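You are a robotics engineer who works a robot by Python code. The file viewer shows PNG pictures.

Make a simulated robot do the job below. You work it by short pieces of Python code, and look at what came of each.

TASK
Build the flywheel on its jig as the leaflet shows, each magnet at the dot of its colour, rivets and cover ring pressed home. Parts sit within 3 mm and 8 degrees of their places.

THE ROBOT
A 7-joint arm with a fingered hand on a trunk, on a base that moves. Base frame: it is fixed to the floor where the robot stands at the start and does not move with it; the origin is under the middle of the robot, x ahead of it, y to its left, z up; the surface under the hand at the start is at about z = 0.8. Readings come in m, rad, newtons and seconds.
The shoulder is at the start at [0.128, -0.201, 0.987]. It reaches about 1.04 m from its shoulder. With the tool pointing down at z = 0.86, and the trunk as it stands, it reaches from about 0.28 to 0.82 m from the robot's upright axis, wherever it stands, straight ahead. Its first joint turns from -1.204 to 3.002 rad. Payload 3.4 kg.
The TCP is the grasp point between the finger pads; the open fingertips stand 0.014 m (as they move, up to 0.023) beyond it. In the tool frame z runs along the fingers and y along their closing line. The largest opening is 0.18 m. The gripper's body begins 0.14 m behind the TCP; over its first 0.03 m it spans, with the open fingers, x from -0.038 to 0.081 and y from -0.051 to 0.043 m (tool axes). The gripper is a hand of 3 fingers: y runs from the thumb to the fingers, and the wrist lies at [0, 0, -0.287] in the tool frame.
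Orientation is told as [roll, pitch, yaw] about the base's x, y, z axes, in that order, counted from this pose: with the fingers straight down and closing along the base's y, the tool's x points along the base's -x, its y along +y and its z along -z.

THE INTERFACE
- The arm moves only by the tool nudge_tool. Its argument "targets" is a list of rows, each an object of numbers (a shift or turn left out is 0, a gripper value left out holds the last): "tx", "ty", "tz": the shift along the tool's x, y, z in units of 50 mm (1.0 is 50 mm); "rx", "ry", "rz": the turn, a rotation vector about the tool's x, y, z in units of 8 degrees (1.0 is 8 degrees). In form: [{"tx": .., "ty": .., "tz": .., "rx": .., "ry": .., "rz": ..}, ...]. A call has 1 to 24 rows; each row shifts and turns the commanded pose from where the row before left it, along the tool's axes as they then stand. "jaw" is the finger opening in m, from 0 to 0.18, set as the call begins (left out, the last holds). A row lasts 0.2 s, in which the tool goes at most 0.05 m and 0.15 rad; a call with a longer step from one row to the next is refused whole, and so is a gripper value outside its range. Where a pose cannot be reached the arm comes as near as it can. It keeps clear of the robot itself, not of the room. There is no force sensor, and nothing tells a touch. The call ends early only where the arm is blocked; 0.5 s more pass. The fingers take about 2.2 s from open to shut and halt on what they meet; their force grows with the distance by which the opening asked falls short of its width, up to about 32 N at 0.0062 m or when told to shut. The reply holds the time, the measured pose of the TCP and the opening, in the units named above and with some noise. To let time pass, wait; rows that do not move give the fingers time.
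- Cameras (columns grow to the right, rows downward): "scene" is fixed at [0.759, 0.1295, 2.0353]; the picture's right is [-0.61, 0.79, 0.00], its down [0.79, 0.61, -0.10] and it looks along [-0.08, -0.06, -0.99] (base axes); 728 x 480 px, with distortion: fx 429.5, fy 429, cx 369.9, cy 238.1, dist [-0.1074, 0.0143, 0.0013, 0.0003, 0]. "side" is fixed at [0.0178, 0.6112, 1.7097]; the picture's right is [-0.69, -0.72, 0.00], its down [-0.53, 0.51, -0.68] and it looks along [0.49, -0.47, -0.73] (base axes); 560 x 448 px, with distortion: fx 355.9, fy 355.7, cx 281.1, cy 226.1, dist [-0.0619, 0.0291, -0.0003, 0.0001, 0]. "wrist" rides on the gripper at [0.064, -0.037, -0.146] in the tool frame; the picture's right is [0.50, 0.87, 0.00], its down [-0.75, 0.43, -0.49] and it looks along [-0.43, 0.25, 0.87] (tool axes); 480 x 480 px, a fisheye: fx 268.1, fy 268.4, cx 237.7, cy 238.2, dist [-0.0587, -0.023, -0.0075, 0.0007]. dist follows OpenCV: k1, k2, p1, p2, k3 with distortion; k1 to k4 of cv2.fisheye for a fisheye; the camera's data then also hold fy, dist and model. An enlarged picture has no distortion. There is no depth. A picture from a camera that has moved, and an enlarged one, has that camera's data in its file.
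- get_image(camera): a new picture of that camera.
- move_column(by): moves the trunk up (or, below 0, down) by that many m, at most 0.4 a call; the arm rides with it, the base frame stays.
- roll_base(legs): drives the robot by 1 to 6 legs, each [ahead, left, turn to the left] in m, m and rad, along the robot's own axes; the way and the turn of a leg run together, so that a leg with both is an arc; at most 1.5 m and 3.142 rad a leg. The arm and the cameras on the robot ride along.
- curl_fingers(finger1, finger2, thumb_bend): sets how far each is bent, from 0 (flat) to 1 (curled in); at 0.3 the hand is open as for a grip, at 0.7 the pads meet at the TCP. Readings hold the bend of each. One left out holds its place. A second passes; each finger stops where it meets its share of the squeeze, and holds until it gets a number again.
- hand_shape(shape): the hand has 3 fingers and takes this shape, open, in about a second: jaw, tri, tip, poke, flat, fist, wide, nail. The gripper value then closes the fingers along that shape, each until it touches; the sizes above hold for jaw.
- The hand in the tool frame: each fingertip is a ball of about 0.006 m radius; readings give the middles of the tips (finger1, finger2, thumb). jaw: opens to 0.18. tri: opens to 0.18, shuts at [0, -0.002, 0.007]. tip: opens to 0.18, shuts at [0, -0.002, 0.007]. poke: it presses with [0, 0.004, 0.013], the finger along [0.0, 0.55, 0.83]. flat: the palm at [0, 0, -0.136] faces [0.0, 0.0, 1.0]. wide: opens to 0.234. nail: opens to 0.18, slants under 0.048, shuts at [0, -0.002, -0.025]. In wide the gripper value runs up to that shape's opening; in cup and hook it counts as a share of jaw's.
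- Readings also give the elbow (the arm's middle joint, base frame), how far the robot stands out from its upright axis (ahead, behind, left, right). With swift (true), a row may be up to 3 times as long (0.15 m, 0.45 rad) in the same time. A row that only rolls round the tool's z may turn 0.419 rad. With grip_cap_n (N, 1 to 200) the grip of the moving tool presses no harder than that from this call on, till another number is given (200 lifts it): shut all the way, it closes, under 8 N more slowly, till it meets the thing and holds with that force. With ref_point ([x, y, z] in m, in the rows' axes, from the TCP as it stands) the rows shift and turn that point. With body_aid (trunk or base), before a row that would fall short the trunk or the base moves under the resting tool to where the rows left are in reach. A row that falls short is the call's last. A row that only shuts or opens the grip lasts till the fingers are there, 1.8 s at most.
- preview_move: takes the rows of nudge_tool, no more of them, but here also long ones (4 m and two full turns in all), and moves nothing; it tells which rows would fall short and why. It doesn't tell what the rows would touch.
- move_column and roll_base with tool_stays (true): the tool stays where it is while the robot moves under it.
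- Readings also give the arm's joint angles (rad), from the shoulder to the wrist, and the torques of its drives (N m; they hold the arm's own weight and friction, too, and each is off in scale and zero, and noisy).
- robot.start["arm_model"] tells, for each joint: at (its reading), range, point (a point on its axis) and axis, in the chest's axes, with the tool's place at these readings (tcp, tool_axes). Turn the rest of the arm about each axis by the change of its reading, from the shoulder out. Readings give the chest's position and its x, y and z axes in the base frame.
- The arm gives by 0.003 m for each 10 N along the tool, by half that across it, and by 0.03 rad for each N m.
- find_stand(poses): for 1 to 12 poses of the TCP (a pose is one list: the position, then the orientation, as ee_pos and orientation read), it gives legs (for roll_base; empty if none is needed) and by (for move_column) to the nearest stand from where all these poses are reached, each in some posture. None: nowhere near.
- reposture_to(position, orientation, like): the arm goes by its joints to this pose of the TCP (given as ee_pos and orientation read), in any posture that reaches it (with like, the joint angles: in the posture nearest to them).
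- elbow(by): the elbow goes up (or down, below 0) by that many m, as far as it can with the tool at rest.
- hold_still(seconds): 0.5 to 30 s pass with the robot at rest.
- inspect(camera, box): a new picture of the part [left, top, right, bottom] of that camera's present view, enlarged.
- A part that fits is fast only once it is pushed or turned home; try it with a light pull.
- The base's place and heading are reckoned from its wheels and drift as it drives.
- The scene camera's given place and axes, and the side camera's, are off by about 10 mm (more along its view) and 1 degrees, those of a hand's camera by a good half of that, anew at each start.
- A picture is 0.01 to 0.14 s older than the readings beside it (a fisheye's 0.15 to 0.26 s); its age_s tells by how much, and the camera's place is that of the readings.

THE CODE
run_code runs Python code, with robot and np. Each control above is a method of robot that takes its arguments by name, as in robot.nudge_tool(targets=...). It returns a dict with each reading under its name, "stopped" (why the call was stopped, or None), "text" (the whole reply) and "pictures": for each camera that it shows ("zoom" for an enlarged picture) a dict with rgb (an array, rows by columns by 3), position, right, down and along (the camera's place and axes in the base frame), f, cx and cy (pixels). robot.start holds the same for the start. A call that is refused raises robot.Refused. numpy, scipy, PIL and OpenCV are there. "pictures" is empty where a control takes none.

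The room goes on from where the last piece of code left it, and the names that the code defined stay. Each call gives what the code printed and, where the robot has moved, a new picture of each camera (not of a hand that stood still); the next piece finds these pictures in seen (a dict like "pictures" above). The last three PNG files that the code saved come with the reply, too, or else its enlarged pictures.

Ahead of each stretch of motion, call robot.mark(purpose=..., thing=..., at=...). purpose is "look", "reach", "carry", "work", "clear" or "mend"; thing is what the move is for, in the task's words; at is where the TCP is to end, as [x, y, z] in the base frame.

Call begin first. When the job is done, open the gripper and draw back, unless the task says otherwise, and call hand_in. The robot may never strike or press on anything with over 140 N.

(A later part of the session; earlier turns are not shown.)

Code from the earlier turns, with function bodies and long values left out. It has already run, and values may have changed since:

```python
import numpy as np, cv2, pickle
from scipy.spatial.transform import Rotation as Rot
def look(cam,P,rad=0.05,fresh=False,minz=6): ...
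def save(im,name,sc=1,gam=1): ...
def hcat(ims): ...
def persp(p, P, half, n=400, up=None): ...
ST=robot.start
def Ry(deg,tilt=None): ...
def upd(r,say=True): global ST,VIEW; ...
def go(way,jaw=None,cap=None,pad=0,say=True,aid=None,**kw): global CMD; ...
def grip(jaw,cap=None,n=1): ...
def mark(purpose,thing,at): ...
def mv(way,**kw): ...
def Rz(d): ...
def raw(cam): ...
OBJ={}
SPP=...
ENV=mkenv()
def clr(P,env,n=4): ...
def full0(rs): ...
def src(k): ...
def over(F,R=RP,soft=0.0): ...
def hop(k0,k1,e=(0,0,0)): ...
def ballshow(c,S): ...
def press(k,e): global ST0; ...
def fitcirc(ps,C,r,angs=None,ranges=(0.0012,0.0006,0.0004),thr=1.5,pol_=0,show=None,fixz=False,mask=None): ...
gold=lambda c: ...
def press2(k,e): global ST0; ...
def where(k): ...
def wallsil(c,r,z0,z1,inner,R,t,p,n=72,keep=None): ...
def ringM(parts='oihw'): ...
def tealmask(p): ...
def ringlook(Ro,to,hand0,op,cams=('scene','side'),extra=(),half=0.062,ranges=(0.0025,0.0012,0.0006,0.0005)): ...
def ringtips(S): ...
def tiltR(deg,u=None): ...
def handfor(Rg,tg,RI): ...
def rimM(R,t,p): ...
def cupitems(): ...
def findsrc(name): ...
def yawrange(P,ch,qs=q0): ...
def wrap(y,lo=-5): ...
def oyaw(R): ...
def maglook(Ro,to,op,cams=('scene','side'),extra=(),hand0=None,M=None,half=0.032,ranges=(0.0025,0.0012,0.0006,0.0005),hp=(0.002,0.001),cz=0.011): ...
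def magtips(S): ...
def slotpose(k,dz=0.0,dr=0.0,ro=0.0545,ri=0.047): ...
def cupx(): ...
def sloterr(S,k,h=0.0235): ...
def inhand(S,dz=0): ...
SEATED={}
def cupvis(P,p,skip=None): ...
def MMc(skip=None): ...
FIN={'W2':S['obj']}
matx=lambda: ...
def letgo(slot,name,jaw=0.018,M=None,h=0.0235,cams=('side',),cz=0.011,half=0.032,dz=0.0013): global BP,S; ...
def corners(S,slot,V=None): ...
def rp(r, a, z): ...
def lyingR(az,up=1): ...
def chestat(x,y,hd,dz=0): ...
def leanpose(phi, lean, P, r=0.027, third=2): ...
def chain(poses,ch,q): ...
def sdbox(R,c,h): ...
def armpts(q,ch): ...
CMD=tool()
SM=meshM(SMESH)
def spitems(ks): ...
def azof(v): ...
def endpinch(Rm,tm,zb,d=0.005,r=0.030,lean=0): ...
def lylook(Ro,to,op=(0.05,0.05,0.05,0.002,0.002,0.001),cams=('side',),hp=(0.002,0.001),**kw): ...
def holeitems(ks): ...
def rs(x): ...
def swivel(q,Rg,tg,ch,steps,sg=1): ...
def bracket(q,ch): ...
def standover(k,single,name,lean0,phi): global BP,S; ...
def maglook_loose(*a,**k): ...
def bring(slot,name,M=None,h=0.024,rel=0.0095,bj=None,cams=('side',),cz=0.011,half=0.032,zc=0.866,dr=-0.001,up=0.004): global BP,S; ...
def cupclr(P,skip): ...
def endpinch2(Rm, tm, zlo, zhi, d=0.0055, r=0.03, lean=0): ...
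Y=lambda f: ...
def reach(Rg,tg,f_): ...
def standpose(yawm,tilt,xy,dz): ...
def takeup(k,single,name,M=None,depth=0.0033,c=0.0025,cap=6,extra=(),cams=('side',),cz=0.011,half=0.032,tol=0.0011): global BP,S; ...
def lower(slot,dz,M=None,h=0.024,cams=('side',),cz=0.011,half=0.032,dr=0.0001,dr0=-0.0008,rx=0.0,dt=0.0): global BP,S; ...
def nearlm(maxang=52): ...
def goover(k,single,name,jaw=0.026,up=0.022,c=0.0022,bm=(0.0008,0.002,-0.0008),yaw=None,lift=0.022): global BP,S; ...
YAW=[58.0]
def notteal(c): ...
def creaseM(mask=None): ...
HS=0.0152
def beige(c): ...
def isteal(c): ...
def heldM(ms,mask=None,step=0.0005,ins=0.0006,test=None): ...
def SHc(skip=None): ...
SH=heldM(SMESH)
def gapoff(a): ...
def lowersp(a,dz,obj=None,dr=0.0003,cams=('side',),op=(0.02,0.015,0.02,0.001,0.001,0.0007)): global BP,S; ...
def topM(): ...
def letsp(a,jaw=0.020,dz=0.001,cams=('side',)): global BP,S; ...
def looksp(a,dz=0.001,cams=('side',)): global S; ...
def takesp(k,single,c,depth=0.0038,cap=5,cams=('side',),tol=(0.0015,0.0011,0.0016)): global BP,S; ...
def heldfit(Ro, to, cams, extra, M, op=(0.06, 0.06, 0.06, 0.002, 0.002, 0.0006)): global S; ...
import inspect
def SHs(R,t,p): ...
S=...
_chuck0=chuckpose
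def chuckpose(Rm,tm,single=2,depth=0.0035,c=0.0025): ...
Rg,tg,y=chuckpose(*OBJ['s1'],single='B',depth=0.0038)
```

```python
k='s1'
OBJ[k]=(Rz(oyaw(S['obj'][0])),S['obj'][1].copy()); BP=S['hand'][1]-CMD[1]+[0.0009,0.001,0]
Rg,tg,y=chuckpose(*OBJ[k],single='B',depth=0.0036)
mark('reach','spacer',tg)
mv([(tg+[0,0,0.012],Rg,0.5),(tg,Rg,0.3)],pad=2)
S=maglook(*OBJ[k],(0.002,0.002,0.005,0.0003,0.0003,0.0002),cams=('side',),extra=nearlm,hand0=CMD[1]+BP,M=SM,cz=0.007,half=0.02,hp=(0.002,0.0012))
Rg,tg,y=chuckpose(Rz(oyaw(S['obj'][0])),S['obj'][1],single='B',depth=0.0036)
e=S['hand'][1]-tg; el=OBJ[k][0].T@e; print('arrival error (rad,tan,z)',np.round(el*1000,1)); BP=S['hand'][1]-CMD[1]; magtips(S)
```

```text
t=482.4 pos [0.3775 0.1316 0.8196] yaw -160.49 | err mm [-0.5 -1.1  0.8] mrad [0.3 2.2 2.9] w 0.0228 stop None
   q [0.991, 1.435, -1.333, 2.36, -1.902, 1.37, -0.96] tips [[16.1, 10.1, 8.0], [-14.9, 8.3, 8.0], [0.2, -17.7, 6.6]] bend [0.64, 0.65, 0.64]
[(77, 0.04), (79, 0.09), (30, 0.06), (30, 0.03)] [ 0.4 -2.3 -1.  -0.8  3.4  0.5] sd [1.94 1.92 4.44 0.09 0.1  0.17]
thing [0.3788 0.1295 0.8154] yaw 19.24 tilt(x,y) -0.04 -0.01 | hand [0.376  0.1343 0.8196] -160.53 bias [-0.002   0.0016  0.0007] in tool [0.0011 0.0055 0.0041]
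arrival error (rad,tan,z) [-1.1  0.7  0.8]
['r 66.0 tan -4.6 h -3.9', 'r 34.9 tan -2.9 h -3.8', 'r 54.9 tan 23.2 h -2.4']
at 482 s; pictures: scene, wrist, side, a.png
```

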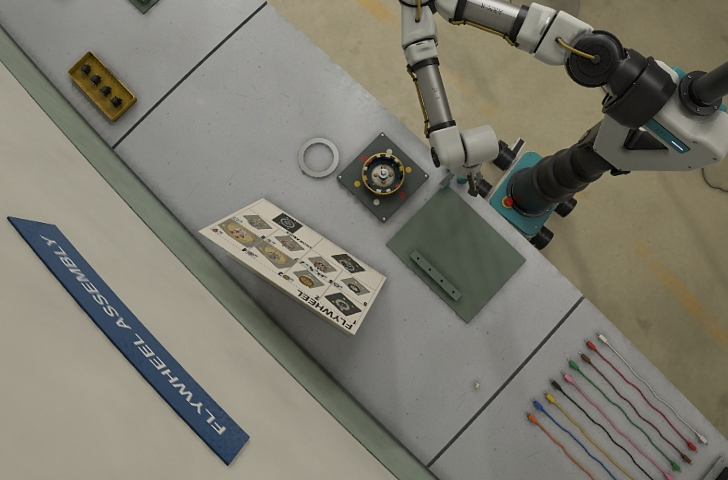

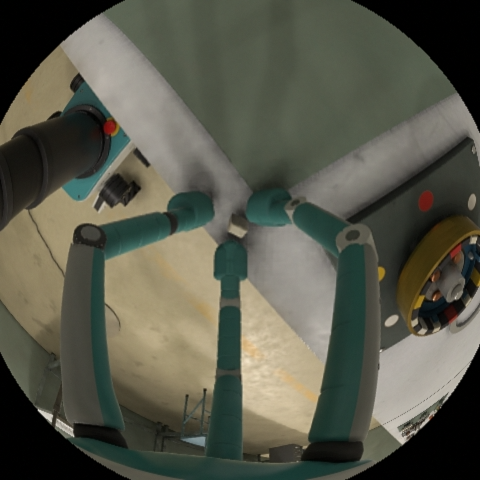

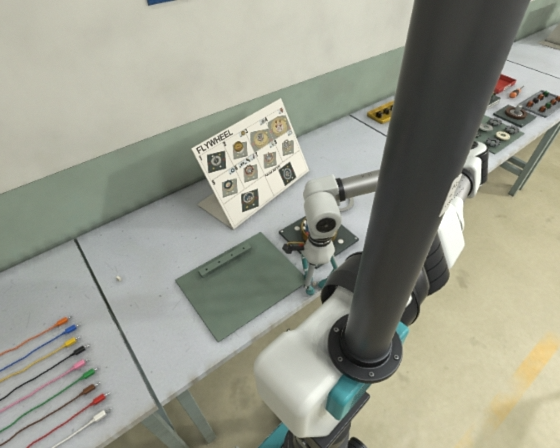

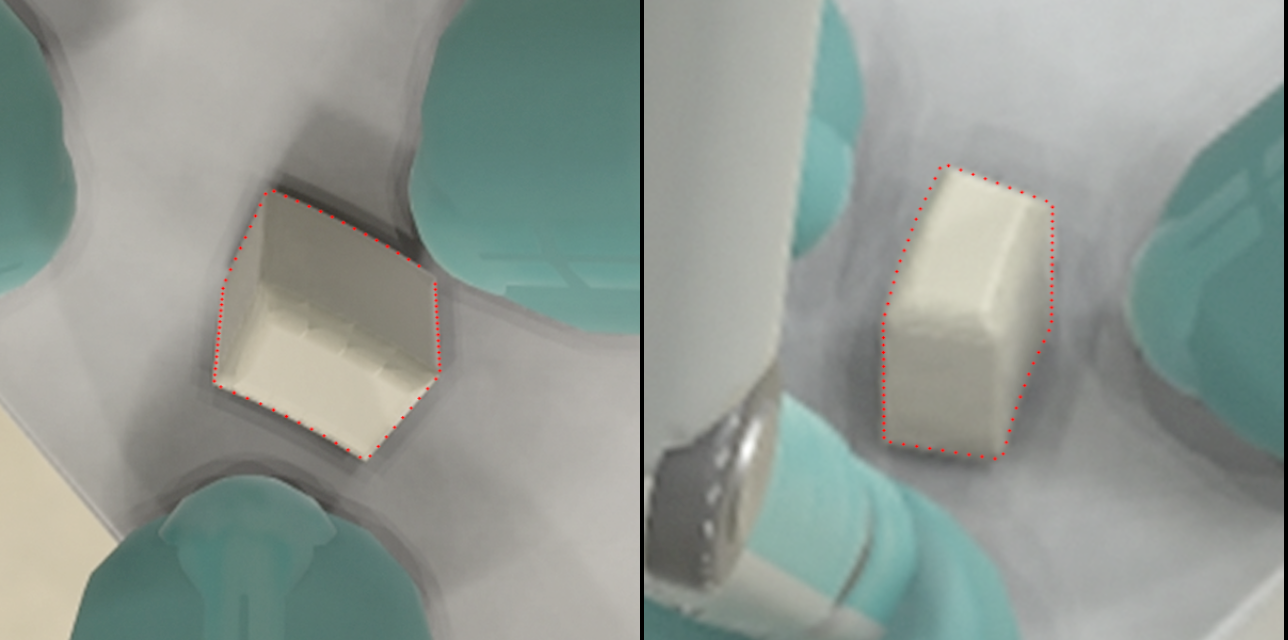

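```python
go([(CMD[1]-e*[1,1,0.8],CMD[0],0.1)],say=False)
grip(0.0,cap=5,n=3)
heldfit(OBJ[k][0],OBJ[k][1]+[0,0,0.0004],('side',),nearlm,SH); print('tilt',np.round(np.degrees(Rot.from_matrix(OBJ[k][0].T@S['obj'][0]).as_rotvec()),1))
```

```text
t=484.7 pos [0.3774 0.1321 0.8197] yaw -160.49 | err mm [-1.9 -0.4  1.5] mrad [0.3 2.2 2.9] w 0.0026 stop None
   q [0.991, 1.433, -1.332, 2.354, -1.901, 1.37, -0.965] tips [[7.5, 2.5, 7.1], [-6.7, 2.3, 7.1], [0.2, -5.1, 6.0]] bend [0.7, 0.7, 0.72]
[(26, 0.03), (6, 0.1), (30, 0.06), (30, 0.05), (30, 0.05)] [-0.5 -2.4 -1.5  0.5  2.7 -1.3] sd [47.96 56.95 26.38  0.25  0.26  0.44]
thing [0.3823 0.129  0.8157] yaw 17.35 tilt(x,y) 5.52 0.07 | hand [0.3779 0.1335 0.818 ] -160.55 bias [-0.0013  0.001  -0.0003] in tool [0.0027 0.0057 0.0023]
['r 56.0 tan 3.3 h -4.4', 'r 41.9 tan 3.0 h -5.7', 'r 49.4 tan 10.6 h -4.2']
tilt [ 1.7  5.3 -2. ]
at 485 s; pictures: scene, wrist, side, a.png
```

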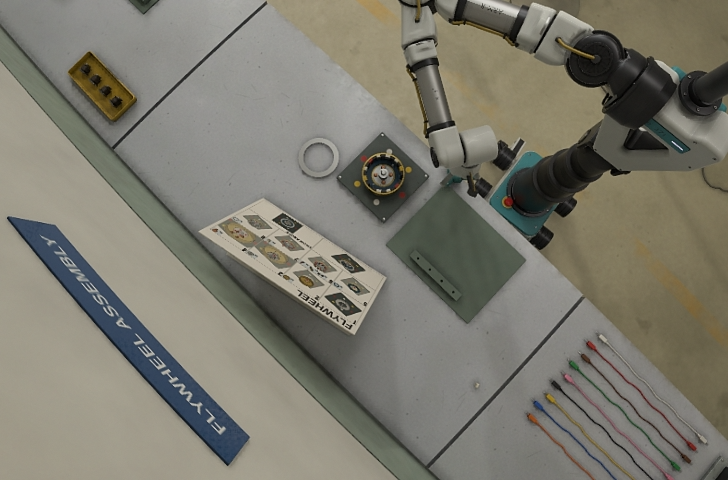

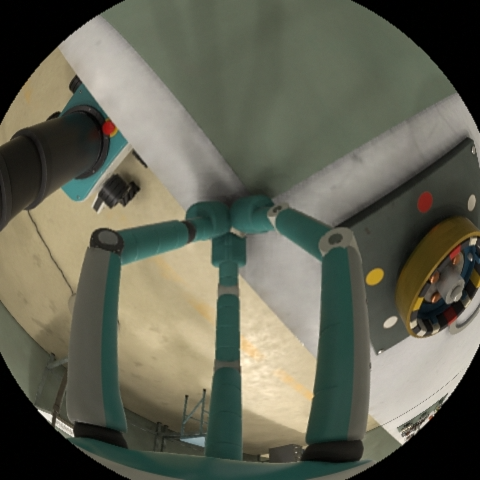

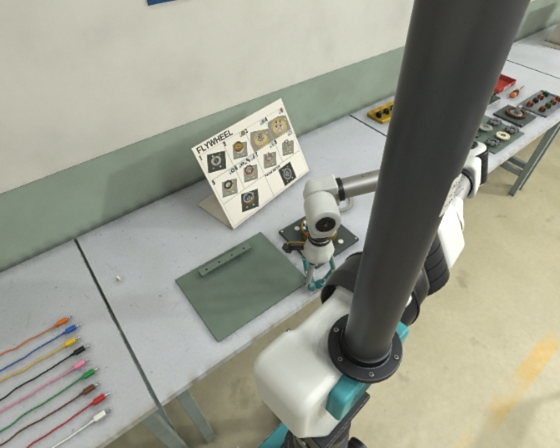

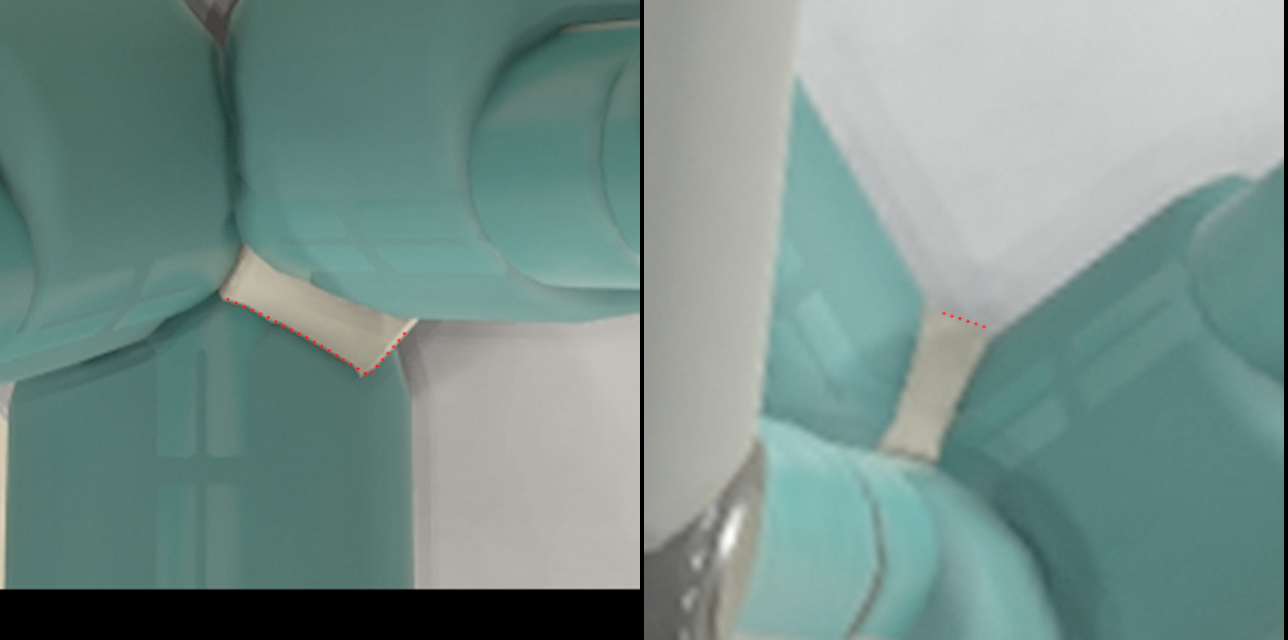

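```python
S1=S; to=np.array([0.3795,0.129,0.8155])
for c in ('wrist','scene','side'): raw(c)
ps=[look(c,to-[0,0,0.004],0.016) for c in ('wrist','scene','side')]
ps[0]['adj']=S1['adj']
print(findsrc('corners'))
ims=[]
Cn=corners(SPP) if False else None
for p in ps:
    q=persp(p,to-[0,0,0.004],0.016,640,up=[0,0,1] if p['cam']=='side' else None); ims.append(q['rgb'])
save(hcat(ims),'a.png',gam=0.7)
print(ST['fingertips'],{k:v for k,v in ST.items() if 'tor' in k or 'bend' in k})
```

```text
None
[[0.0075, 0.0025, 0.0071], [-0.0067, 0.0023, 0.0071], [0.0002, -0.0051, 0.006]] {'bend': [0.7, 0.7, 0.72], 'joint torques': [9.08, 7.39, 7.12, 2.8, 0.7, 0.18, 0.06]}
at 485 s; pictures: a.png
```

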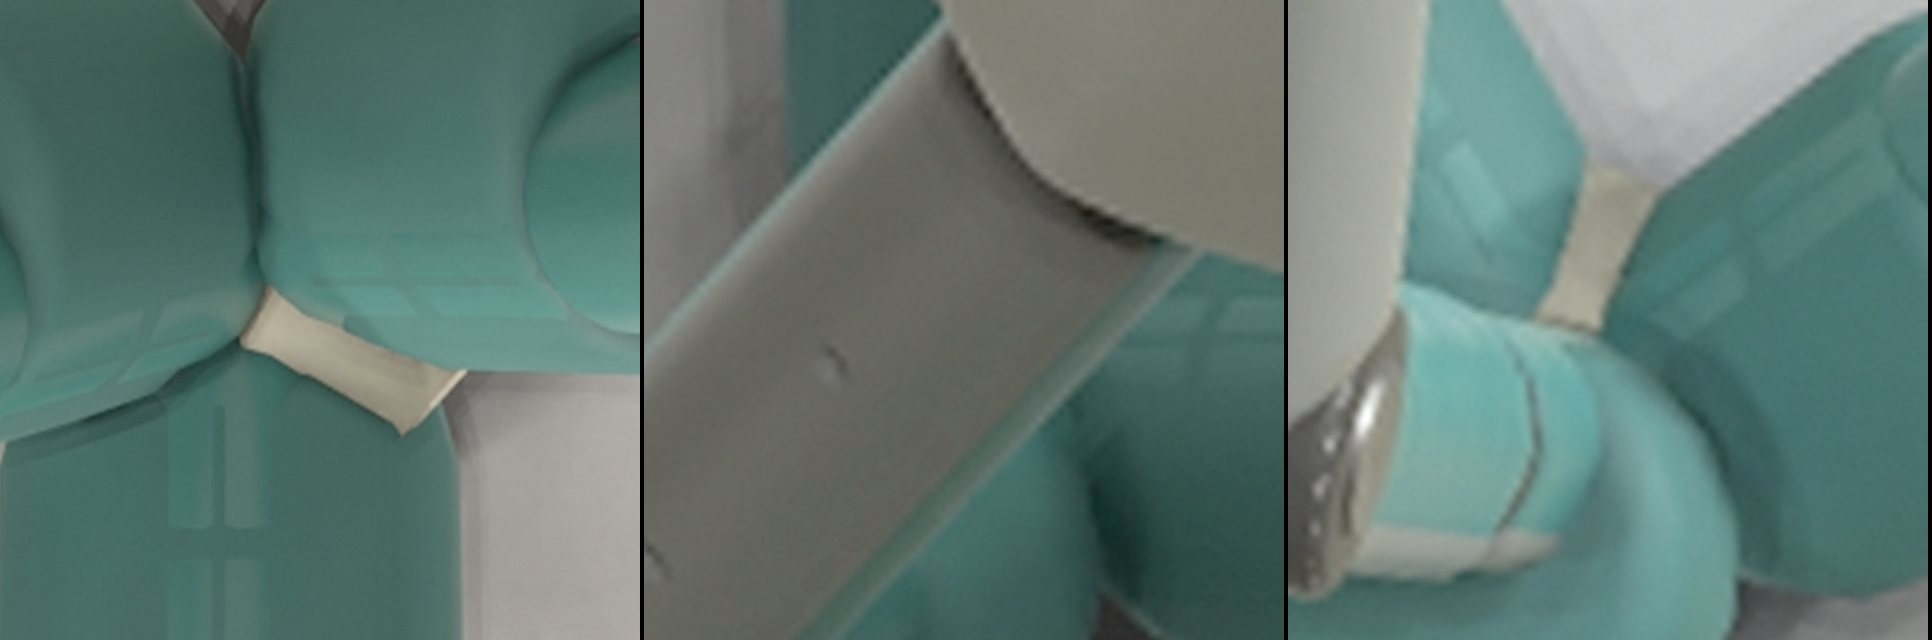

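```python
mark('mend','spacer',CMD[1]+BP+[0,0,-0.002])
dy=CMD[0][:,1]*0.001
go([(CMD[1]+[0,0,-0.0001],CMD[0],0.0003),(CMD[1]+dy+[0,0,-0.0012],CMD[0],0.01)],jaw=0.018,pad=3) if False else None
r=robot.nudge_tool(targets=[{},{},{'ty':0.001/0.05,'tz':0.0013/0.05},{},{},{}],jaw=0.018)
CMD=(CMD[0],CMD[1]+CMD[0]@np.array([0,0.001,0.0013])); upd(r)
S=maglook(*OBJ[k],(0.002,0.002,0.05,0.001,0.001,0.0002),cams=('side',),extra=nearlm,hand0=CMD[1]+BP,M=SM,cz=0.007,half=0.02,hp=(0.002,0.0012))
Rg,tg,y=chuckpose(Rz(oyaw(S['obj'][0])),S['obj'][1],single='B',depth=0.0045)
e=S['hand'][1]-tg; el=OBJ[k][0].T@e; print('arrival error (rad,tan,z)',np.round(el*1000,1)); BP=S['hand'][1]-CMD[1]; magtips(S)
```

```text
t=486.9 pos [0.3789 0.1299 0.8182] yaw -160.43 | err mm [-0.7 -1.6  1.3] mrad [0.3 2.2 3.9] w 0.0176 stop None
   q [0.99, 1.433, -1.333, 2.351, -1.904, 1.365, -0.967] tips [[13.1, 7.5, 7.3], [-13.0, 7.2, 7.4], [0.2, -14.4, 7.2]] bend [0.66, 0.66, 0.66]
[(63, 0.05), (75, 0.09), (30, 0.06), (30, 0.05)] [-0.  -3.4 -1.1 -0.4  3.3 -0.8] sd [ 1.94  1.93 10.05  0.1   0.11  0.18]
thing [0.3808 0.1285 0.8155] yaw 18.27 tilt(x,y) -0.02 -0.03 | hand [0.378  0.133  0.8166] -160.49 bias [-0.0016  0.0014 -0.0003] in tool [0.0011 0.0052 0.0011]
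arrival error (rad,tan,z) [-1.2  0.4 -1.4]
['r 62.8 tan -2.1 h -6.2', 'r 36.8 tan -2.3 h -6.3', 'r 53.2 tan 19.5 h -6.1']
at 487 s; pictures: scene, wrist, side, a.png
```

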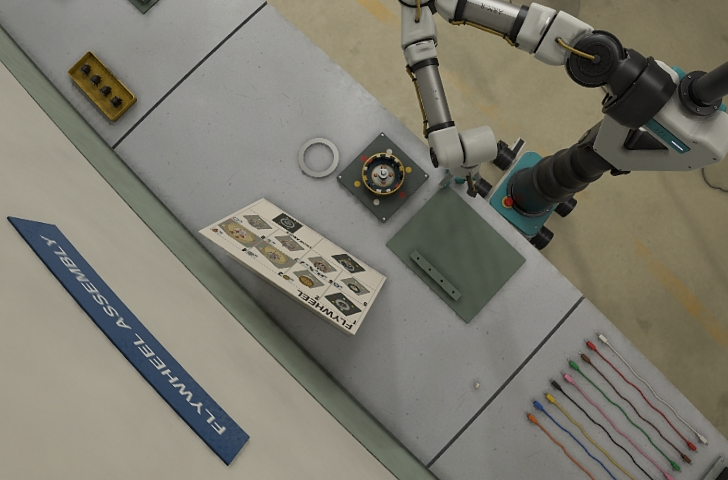

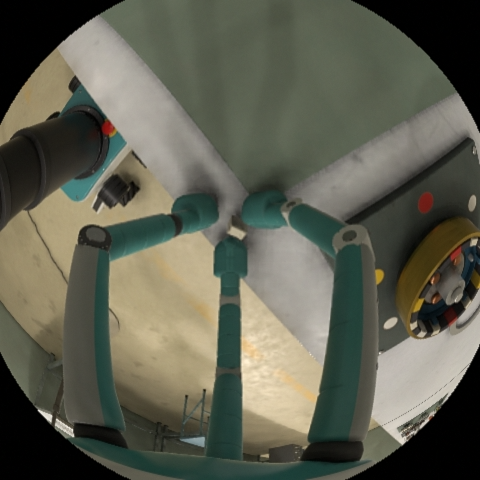

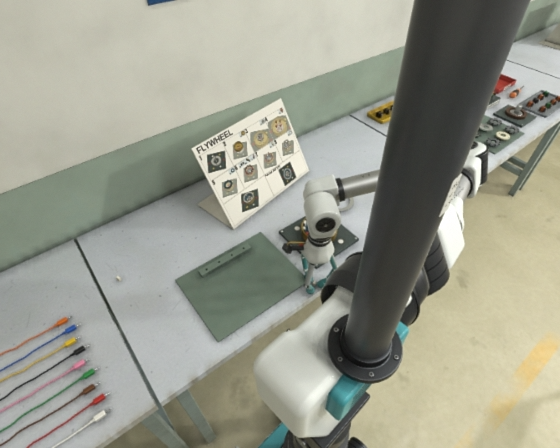

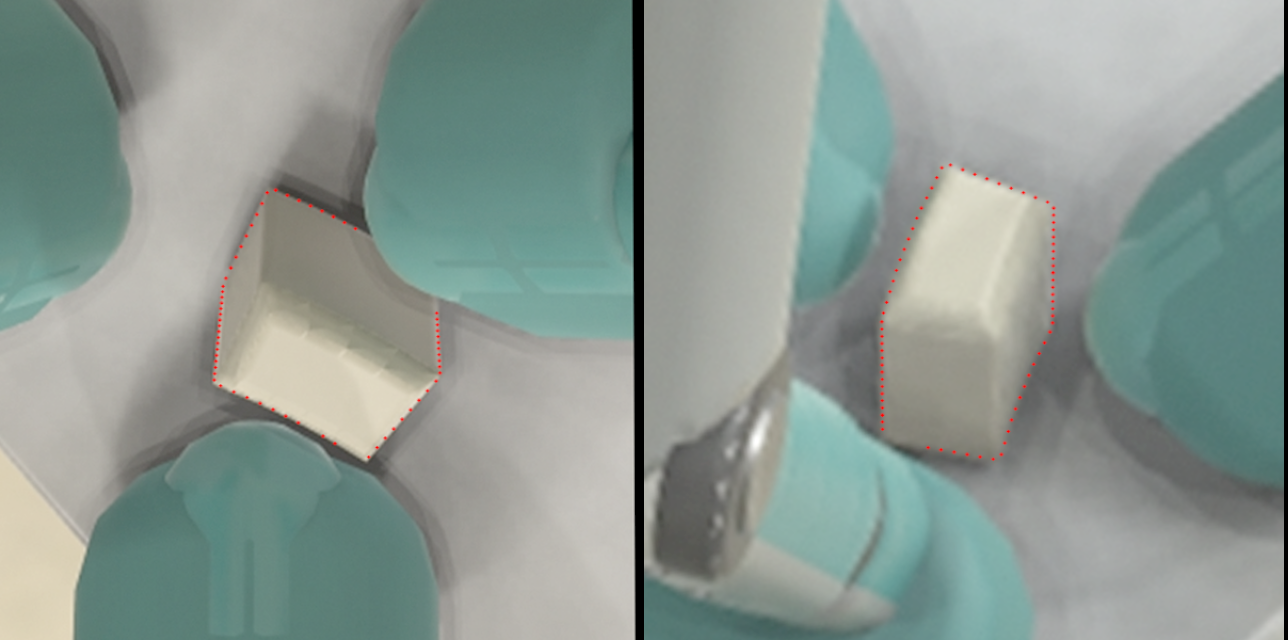

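```python
OBJ[k]=(Rz(oyaw(S['obj'][0])),S['obj'][1].copy())
mark('reach','spacer',CMD[1]+BP+CMD[0]@np.array([0.0004,0.002,0]))
go([(CMD[1]+CMD[0]@np.array([0.0004,0.002,0]),CMD[0],0.1)],say=False)
grip(0.0,cap=5,n=4)
heldfit(OBJ[k][0],OBJ[k][1]+[0,0,0.0002],('side',),nearlm,SH,op=(0.06,0.06,0.06,0.002,0.002,0.0003)); print('tilt',np.round(np.degrees(Rot.from_matrix(OBJ[k][0].T@S['obj'][0]).as_rotvec()),1))
```

```text
t=489.1 pos [0.3803 0.1289 0.8172] yaw -160.49 | err mm [-0.3 -0.9  0.3] mrad [0.3 2.2 2.9] w 0.0045 stop None
   q [0.99, 1.436, -1.333, 2.344, -1.902, 1.361, -0.976] tips [[9.3, 4.8, 7.0], [-7.5, 3.2, 7.1], [0.6, -7.3, 7.2]] bend [0.69, 0.69, 0.69]
[(47, 0.01), (35, 0.03), (30, 0.07), (27, 0.06), (30, 0.05)] [-0.2 -2.3 -1.5 -0.7  3.  -1.2] sd [26.05 12.22 12.27  0.09  0.12  0.18]
thing [0.382  0.1281 0.8154] yaw 17.22 tilt(x,y) 0.18 1.17 | hand [0.3799 0.1306 0.816 ] -160.55 bias [-0.0007  0.0009 -0.0009] in tool [0.0011 0.0031 0.0006]
['r 59.1 tan -1.3 h -6.4', 'r 42.2 tan -0.3 h -6.6', 'r 51.0 tan 10.5 h -6.4']
tilt [-1.1  0.5 -1. ]
at 489 s; pictures: scene, wrist, side, a.png
```

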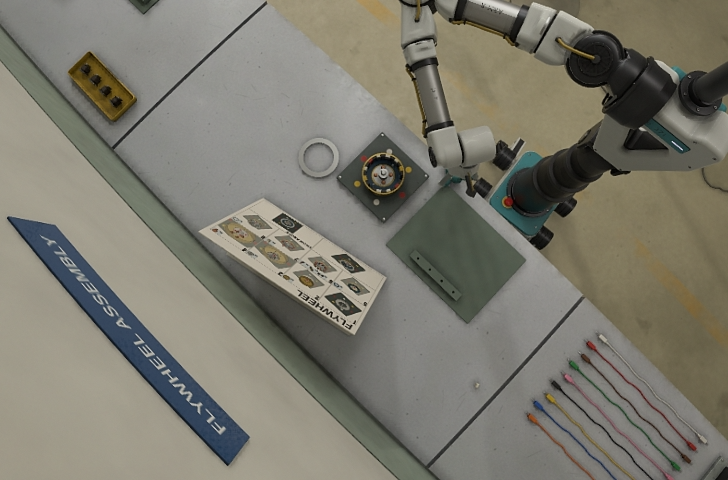

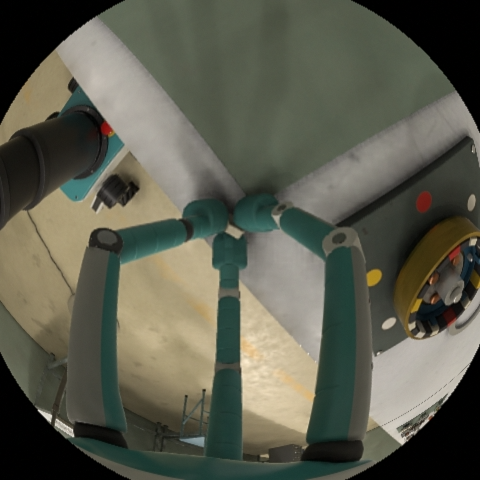

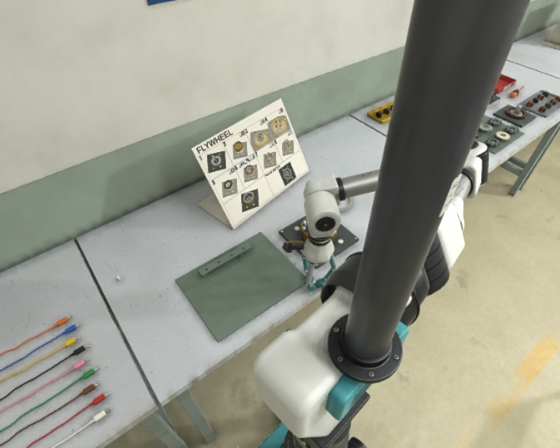

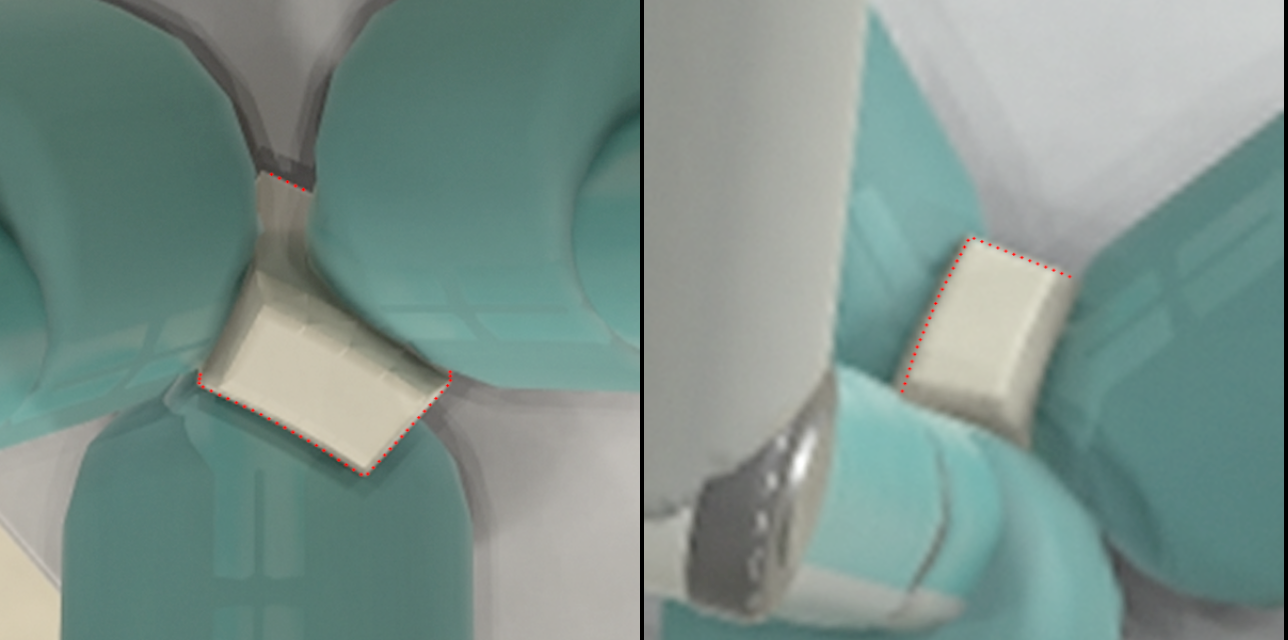

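```python
bring(0,'spacer',M=SHc(),h=HS,cz=0.007,half=0.02,up=0.0055,dr=-0.0003,rel=0.013,bj=(0.0,0.0005,-0.0010))
```

```text
t=491.8 pos [ 0.5504 -0.0256  0.8726] yaw 176.19 | err mm [ 0.6  0.3 -1.7] mrad [ 3.7  4.8 -1.7] w 0.0046 stop None
   q [1.089, 1.407, -1.157, 1.719, -1.656, 1.466, -1.206] tips [[7.3, 4.9, 6.7], [-7.5, 3.2, 7.1], [0.6, -7.3, 7.2]] bend [0.69, 0.69, 0.69]
[(41, 0.05), (36, 0.02), (43, 0.03), (30, 0.09), (30, 0.07)] [ 1.3 -1.1 -0.9  0.2  1.9  0.1] sd [21.19 10.7  11.33  0.09  0.11  0.12]
thing [ 0.5513 -0.0286  0.8728] yaw -5.42 tilt(x,y) -0.20 -2.74 | hand [ 0.5499 -0.025   0.8724] 176.13 bias [ 0.      0.0009 -0.0019] in tool [ 0.0017  0.0036 -0.0005]
['r 56.5 tan -1.4 h -7.1', 'r 41.6 tan -0.1 h -7.6', 'r 50.6 tan 10.6 h -7.9']
slot 0 top (rad,tan,z) [ 0.23 -0.08 20.79] bottom [0.21 0.65 5.61] rot (about rad,tan,z) [2.75 0.07 0.52]
at 492 s; pictures: scene, wrist, side, a.png
```

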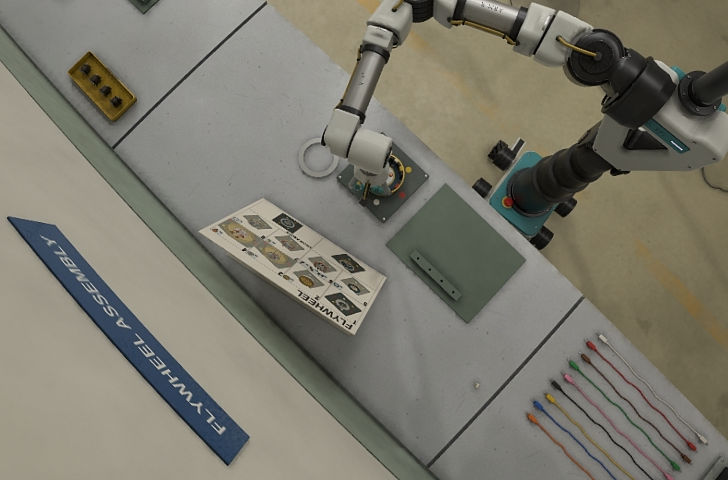

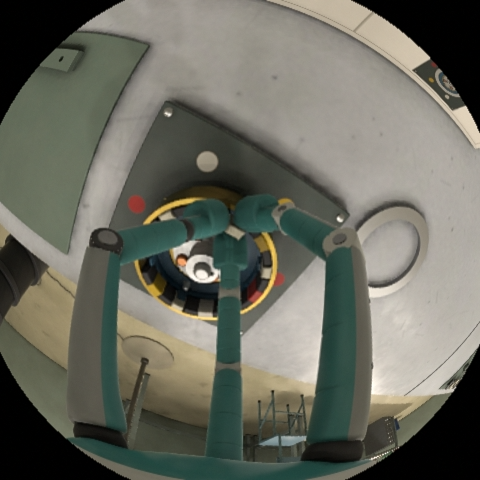

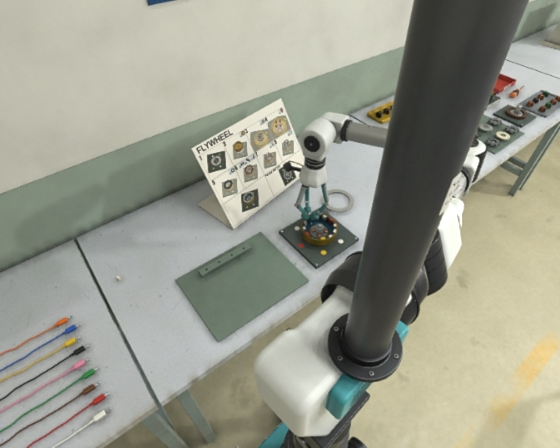

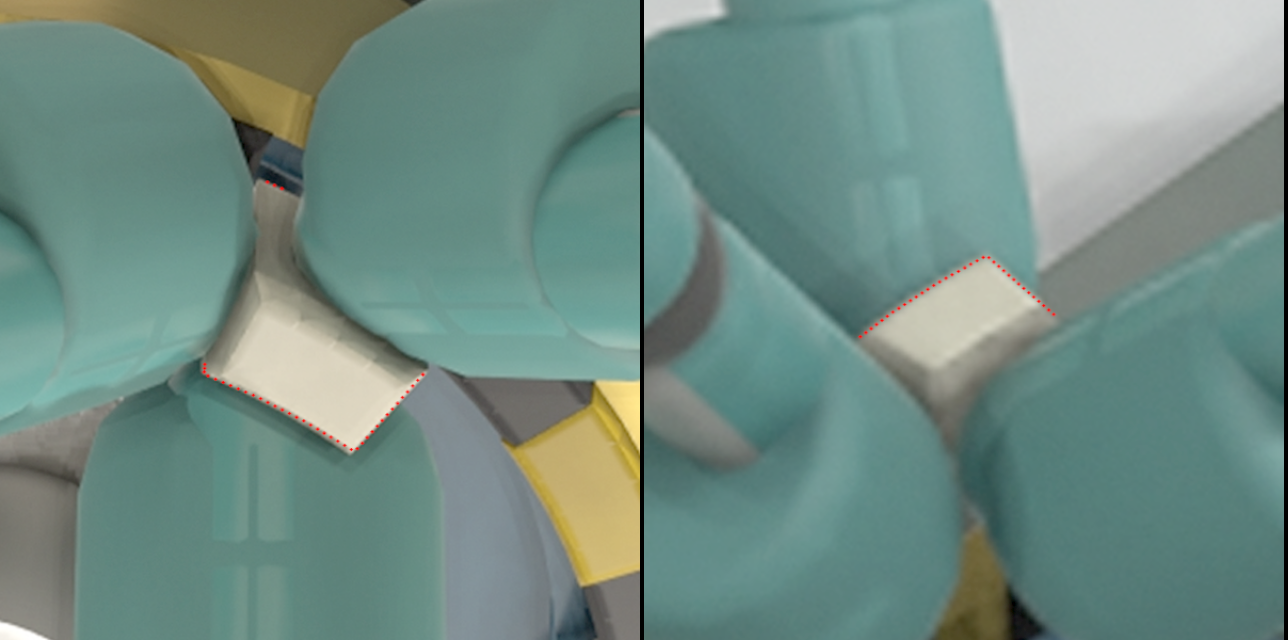

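```python
lowersp(0,dz=0.0136,dr=0.0002)
```

```text
t=493.3 pos [ 0.5495 -0.0257  0.868 ] yaw 175.83 | err mm [-0.3  0.6  1. ] mrad [3.5 0.4 1. ] w 0.0045 stop None
   q [1.18, 1.396, -1.26, 1.738, -1.695, 1.47, -1.157] tips [[7.4, 5.5, 7.5], [-7.1, 5.4, 7.3], [0.3, -5.4, 7.1]] bend [0.68, 0.69, 0.69]
[(43, 0.05), (35, 0.09), (44, 0.02), (30, 0.09), (30, 0.07)] [ 1.1 -2.4 -2.1  0.5  0.9 -1.3] sd [15.88 10.72 10.48  0.09  0.09  0.12]
thing [ 0.5512 -0.0298  0.8662] yaw -5.82 tilt(x,y) -1.50 -0.13 | hand [ 0.5498 -0.0256  0.8661] 175.68 bias [ 0.      0.0008 -0.0009] in tool [0.0017 0.0042 0.0001]
['r 56.4 tan -1.4 h -7.5', 'r 41.9 tan -1.7 h -7.1', 'r 49.9 tan 9.3 h -7.3']
slot 0 top (rad,tan,z) [ 0.21 -1.29 14.16] bottom [ 0.6  -1.22 -1.03] rot (about rad,tan,z) [ 0.28 -1.48  0.13]
gap -0.0005169730711088814
at 493 s; pictures: scene, wrist, side, a.png
```

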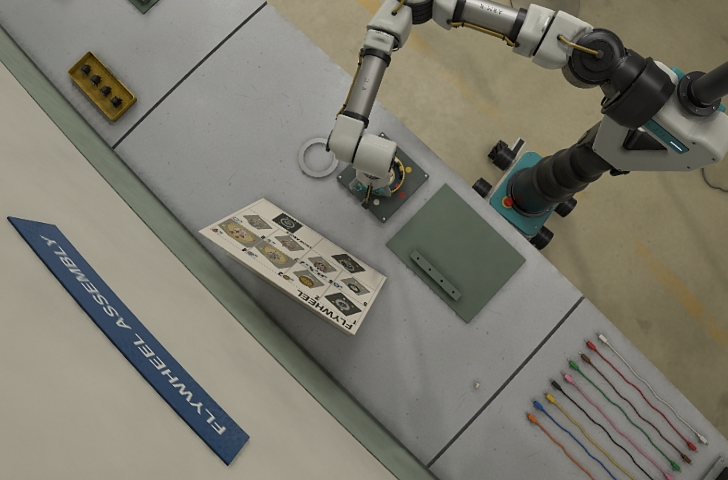

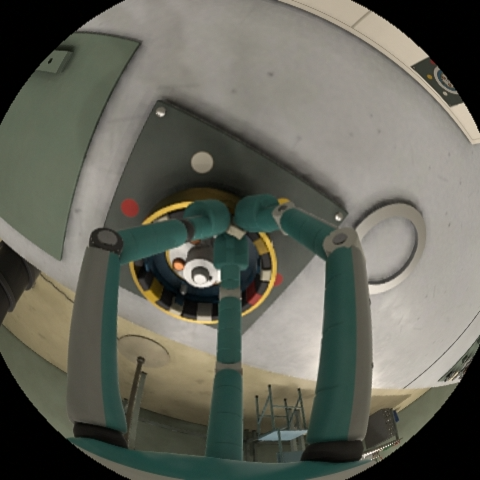

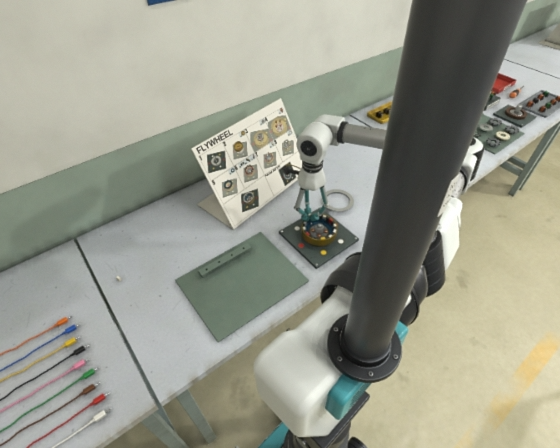

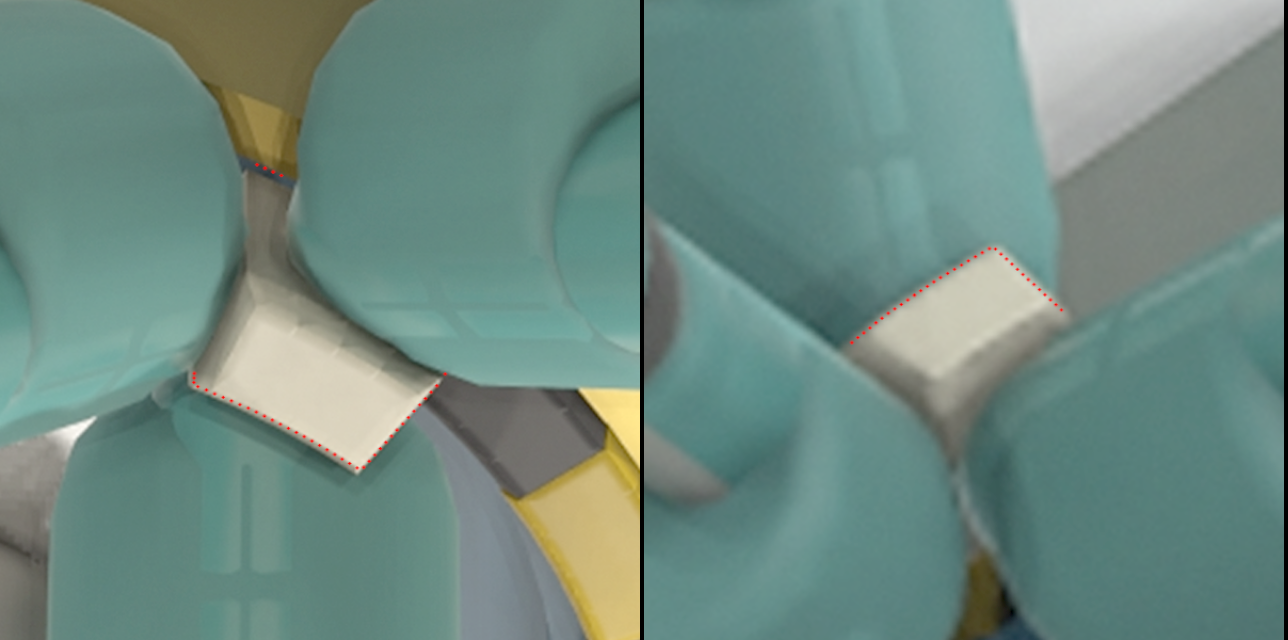

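```python
BP=S['hand'][1]-CMD[1]; Rs,ts=slotpose(0)
go([(CMD[1]+Rs[:,1]*0.001+[0,0,-0.0009],CMD[0],0.05)],pad=3)
S=maglook(*inhand(S),(0.02,0.02,0.02,0.0007,0.0007,0.0005),cams=('side',),extra=cupx,hand0=CMD[1]+BP,M=SHc(),cz=0.005,half=0.018,ranges=(0.001,0.0006,0.0005))
magtips(S); sloterr(S,0,HS)
```

```text
t=494.2 pos [ 0.5494 -0.0253  0.8679] yaw 175.83 | err mm [-0.5  0.   1.8] mrad [3.5 0.4 1. ] w 0.004 stop None
   q [1.178, 1.396, -1.26, 1.738, -1.695, 1.468, -1.157] tips [[7.4, 5.5, 7.5], [-7.1, 5.4, 7.3], [0.3, -5.4, 7.1]] bend [0.68, 0.69, 0.71]
[(39, 0.05), (36, 0.04), (44, 0.03), (30, 0.1), (30, 0.07)] [ 1.1 -0.5 -1.6  0.4  1.1 -1.3] sd [15.16 18.39  9.23  0.09  0.09  0.11]
thing [ 0.5506 -0.0297  0.8663] yaw -6.45 tilt(x,y) -1.64 -0.34 | hand [ 0.5497 -0.025   0.8659] 175.70 bias [-0.0002  0.0004 -0.0001] in tool [ 0.0013  0.0047 -0.0002]
['r 56.8 tan -0.9 h -7.8', 'r 42.3 tan -1.3 h -7.3', 'r 50.2 tan 9.8 h -7.6']
slot 0 top (rad,tan,z) [-0.36 -1.22 14.26] bottom [ 0.06 -1.08 -0.94] rot (about rad,tan,z) [ 0.51 -1.6  -0.51]
at 494 s; pictures: scene, wrist, side, a.png
```

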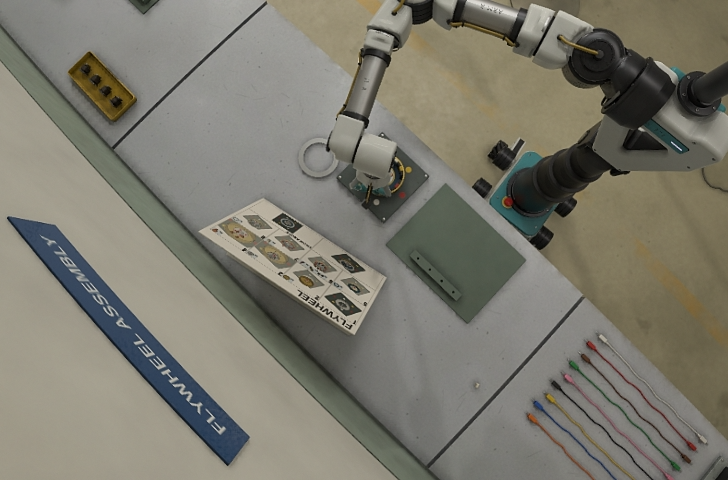

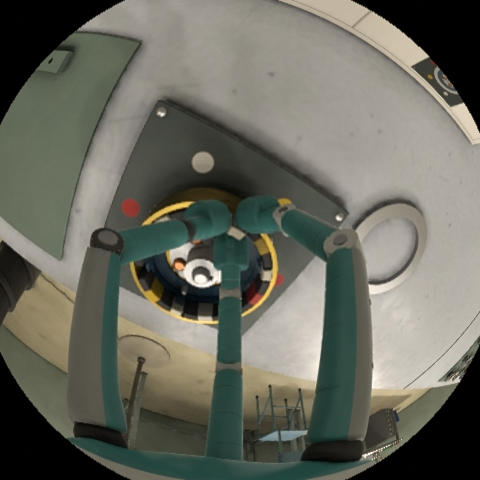

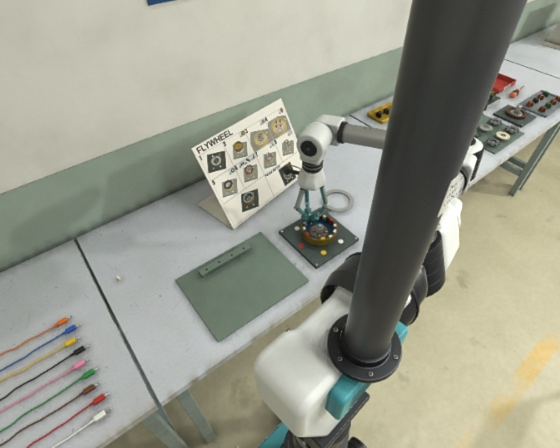

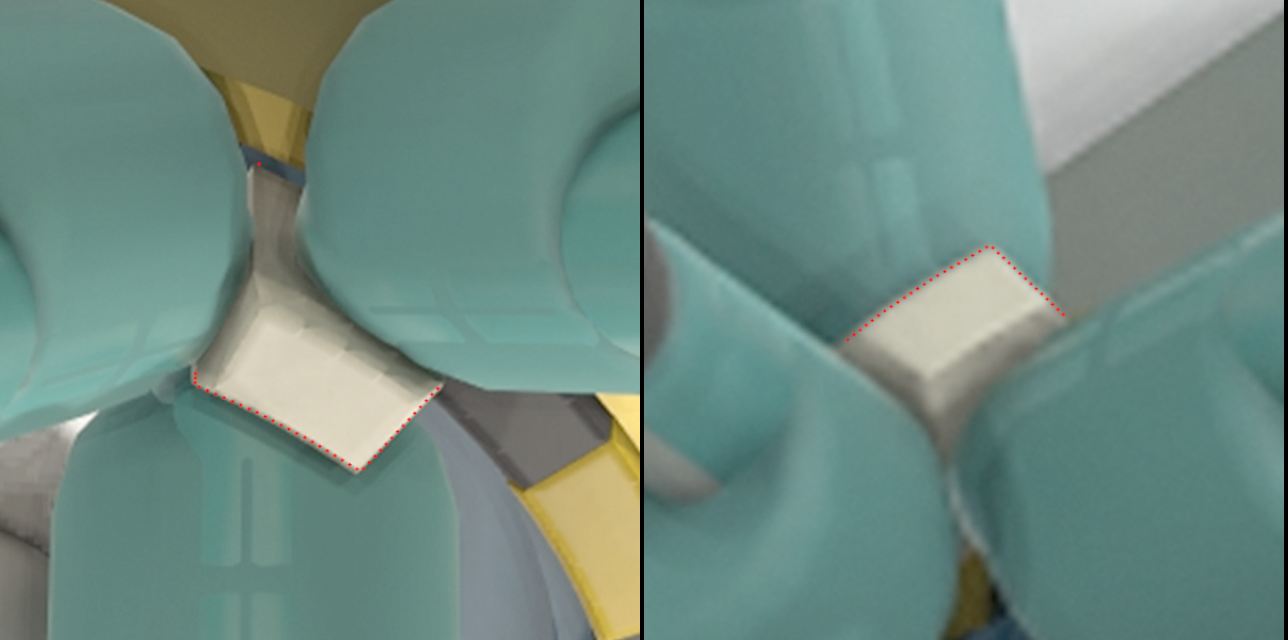

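```python
letsp(0)
```

```text
t=496.2 pos [ 0.551  -0.0261  0.8695] yaw 175.83 | err mm [ 1.1 -0.8  3.4] mrad [5.5 0.2 1. ] w 0.0203 stop None
   q [1.18, 1.398, -1.26, 1.737, -1.691, 1.47, -1.159] tips [[14.1, 8.9, 7.0], [-14.3, 7.9, 8.0], [-0.1, -17.8, 7.4]] bend [0.66, 0.66, 0.65]
[(38, 0.03), (28, 0.08), (47, 0.04), (30, 0.1), (30, 0.07)] [ 1.  -0.9 -1.5 -1.2  1.8 -1.3] sd [10.36 18.44 11.65  0.08  0.09  0.12]
thing [ 0.5508 -0.0297  0.8525] yaw -2.02 tilt(x,y) -0.21 -0.22 | hand [ 0.5493 -0.0249  0.8671] 175.72 bias [-0.0006  0.0004  0.001 ] in tool [0.0018 0.0044 0.0147]
['r 63.0 tan -4.8 h 7.9', 'r 34.6 tan -2.7 h 6.7', 'r 54.5 tan 22.4 h 6.7']
slot 0 top (rad,tan,z) [-0.12 -1.18  0.49] bottom [ -0.07  -1.11 -14.71] rot (about rad,tan,z) [ 0.23 -0.19  3.92]
at 496 s; pictures: scene, wrist, side, a.png
```

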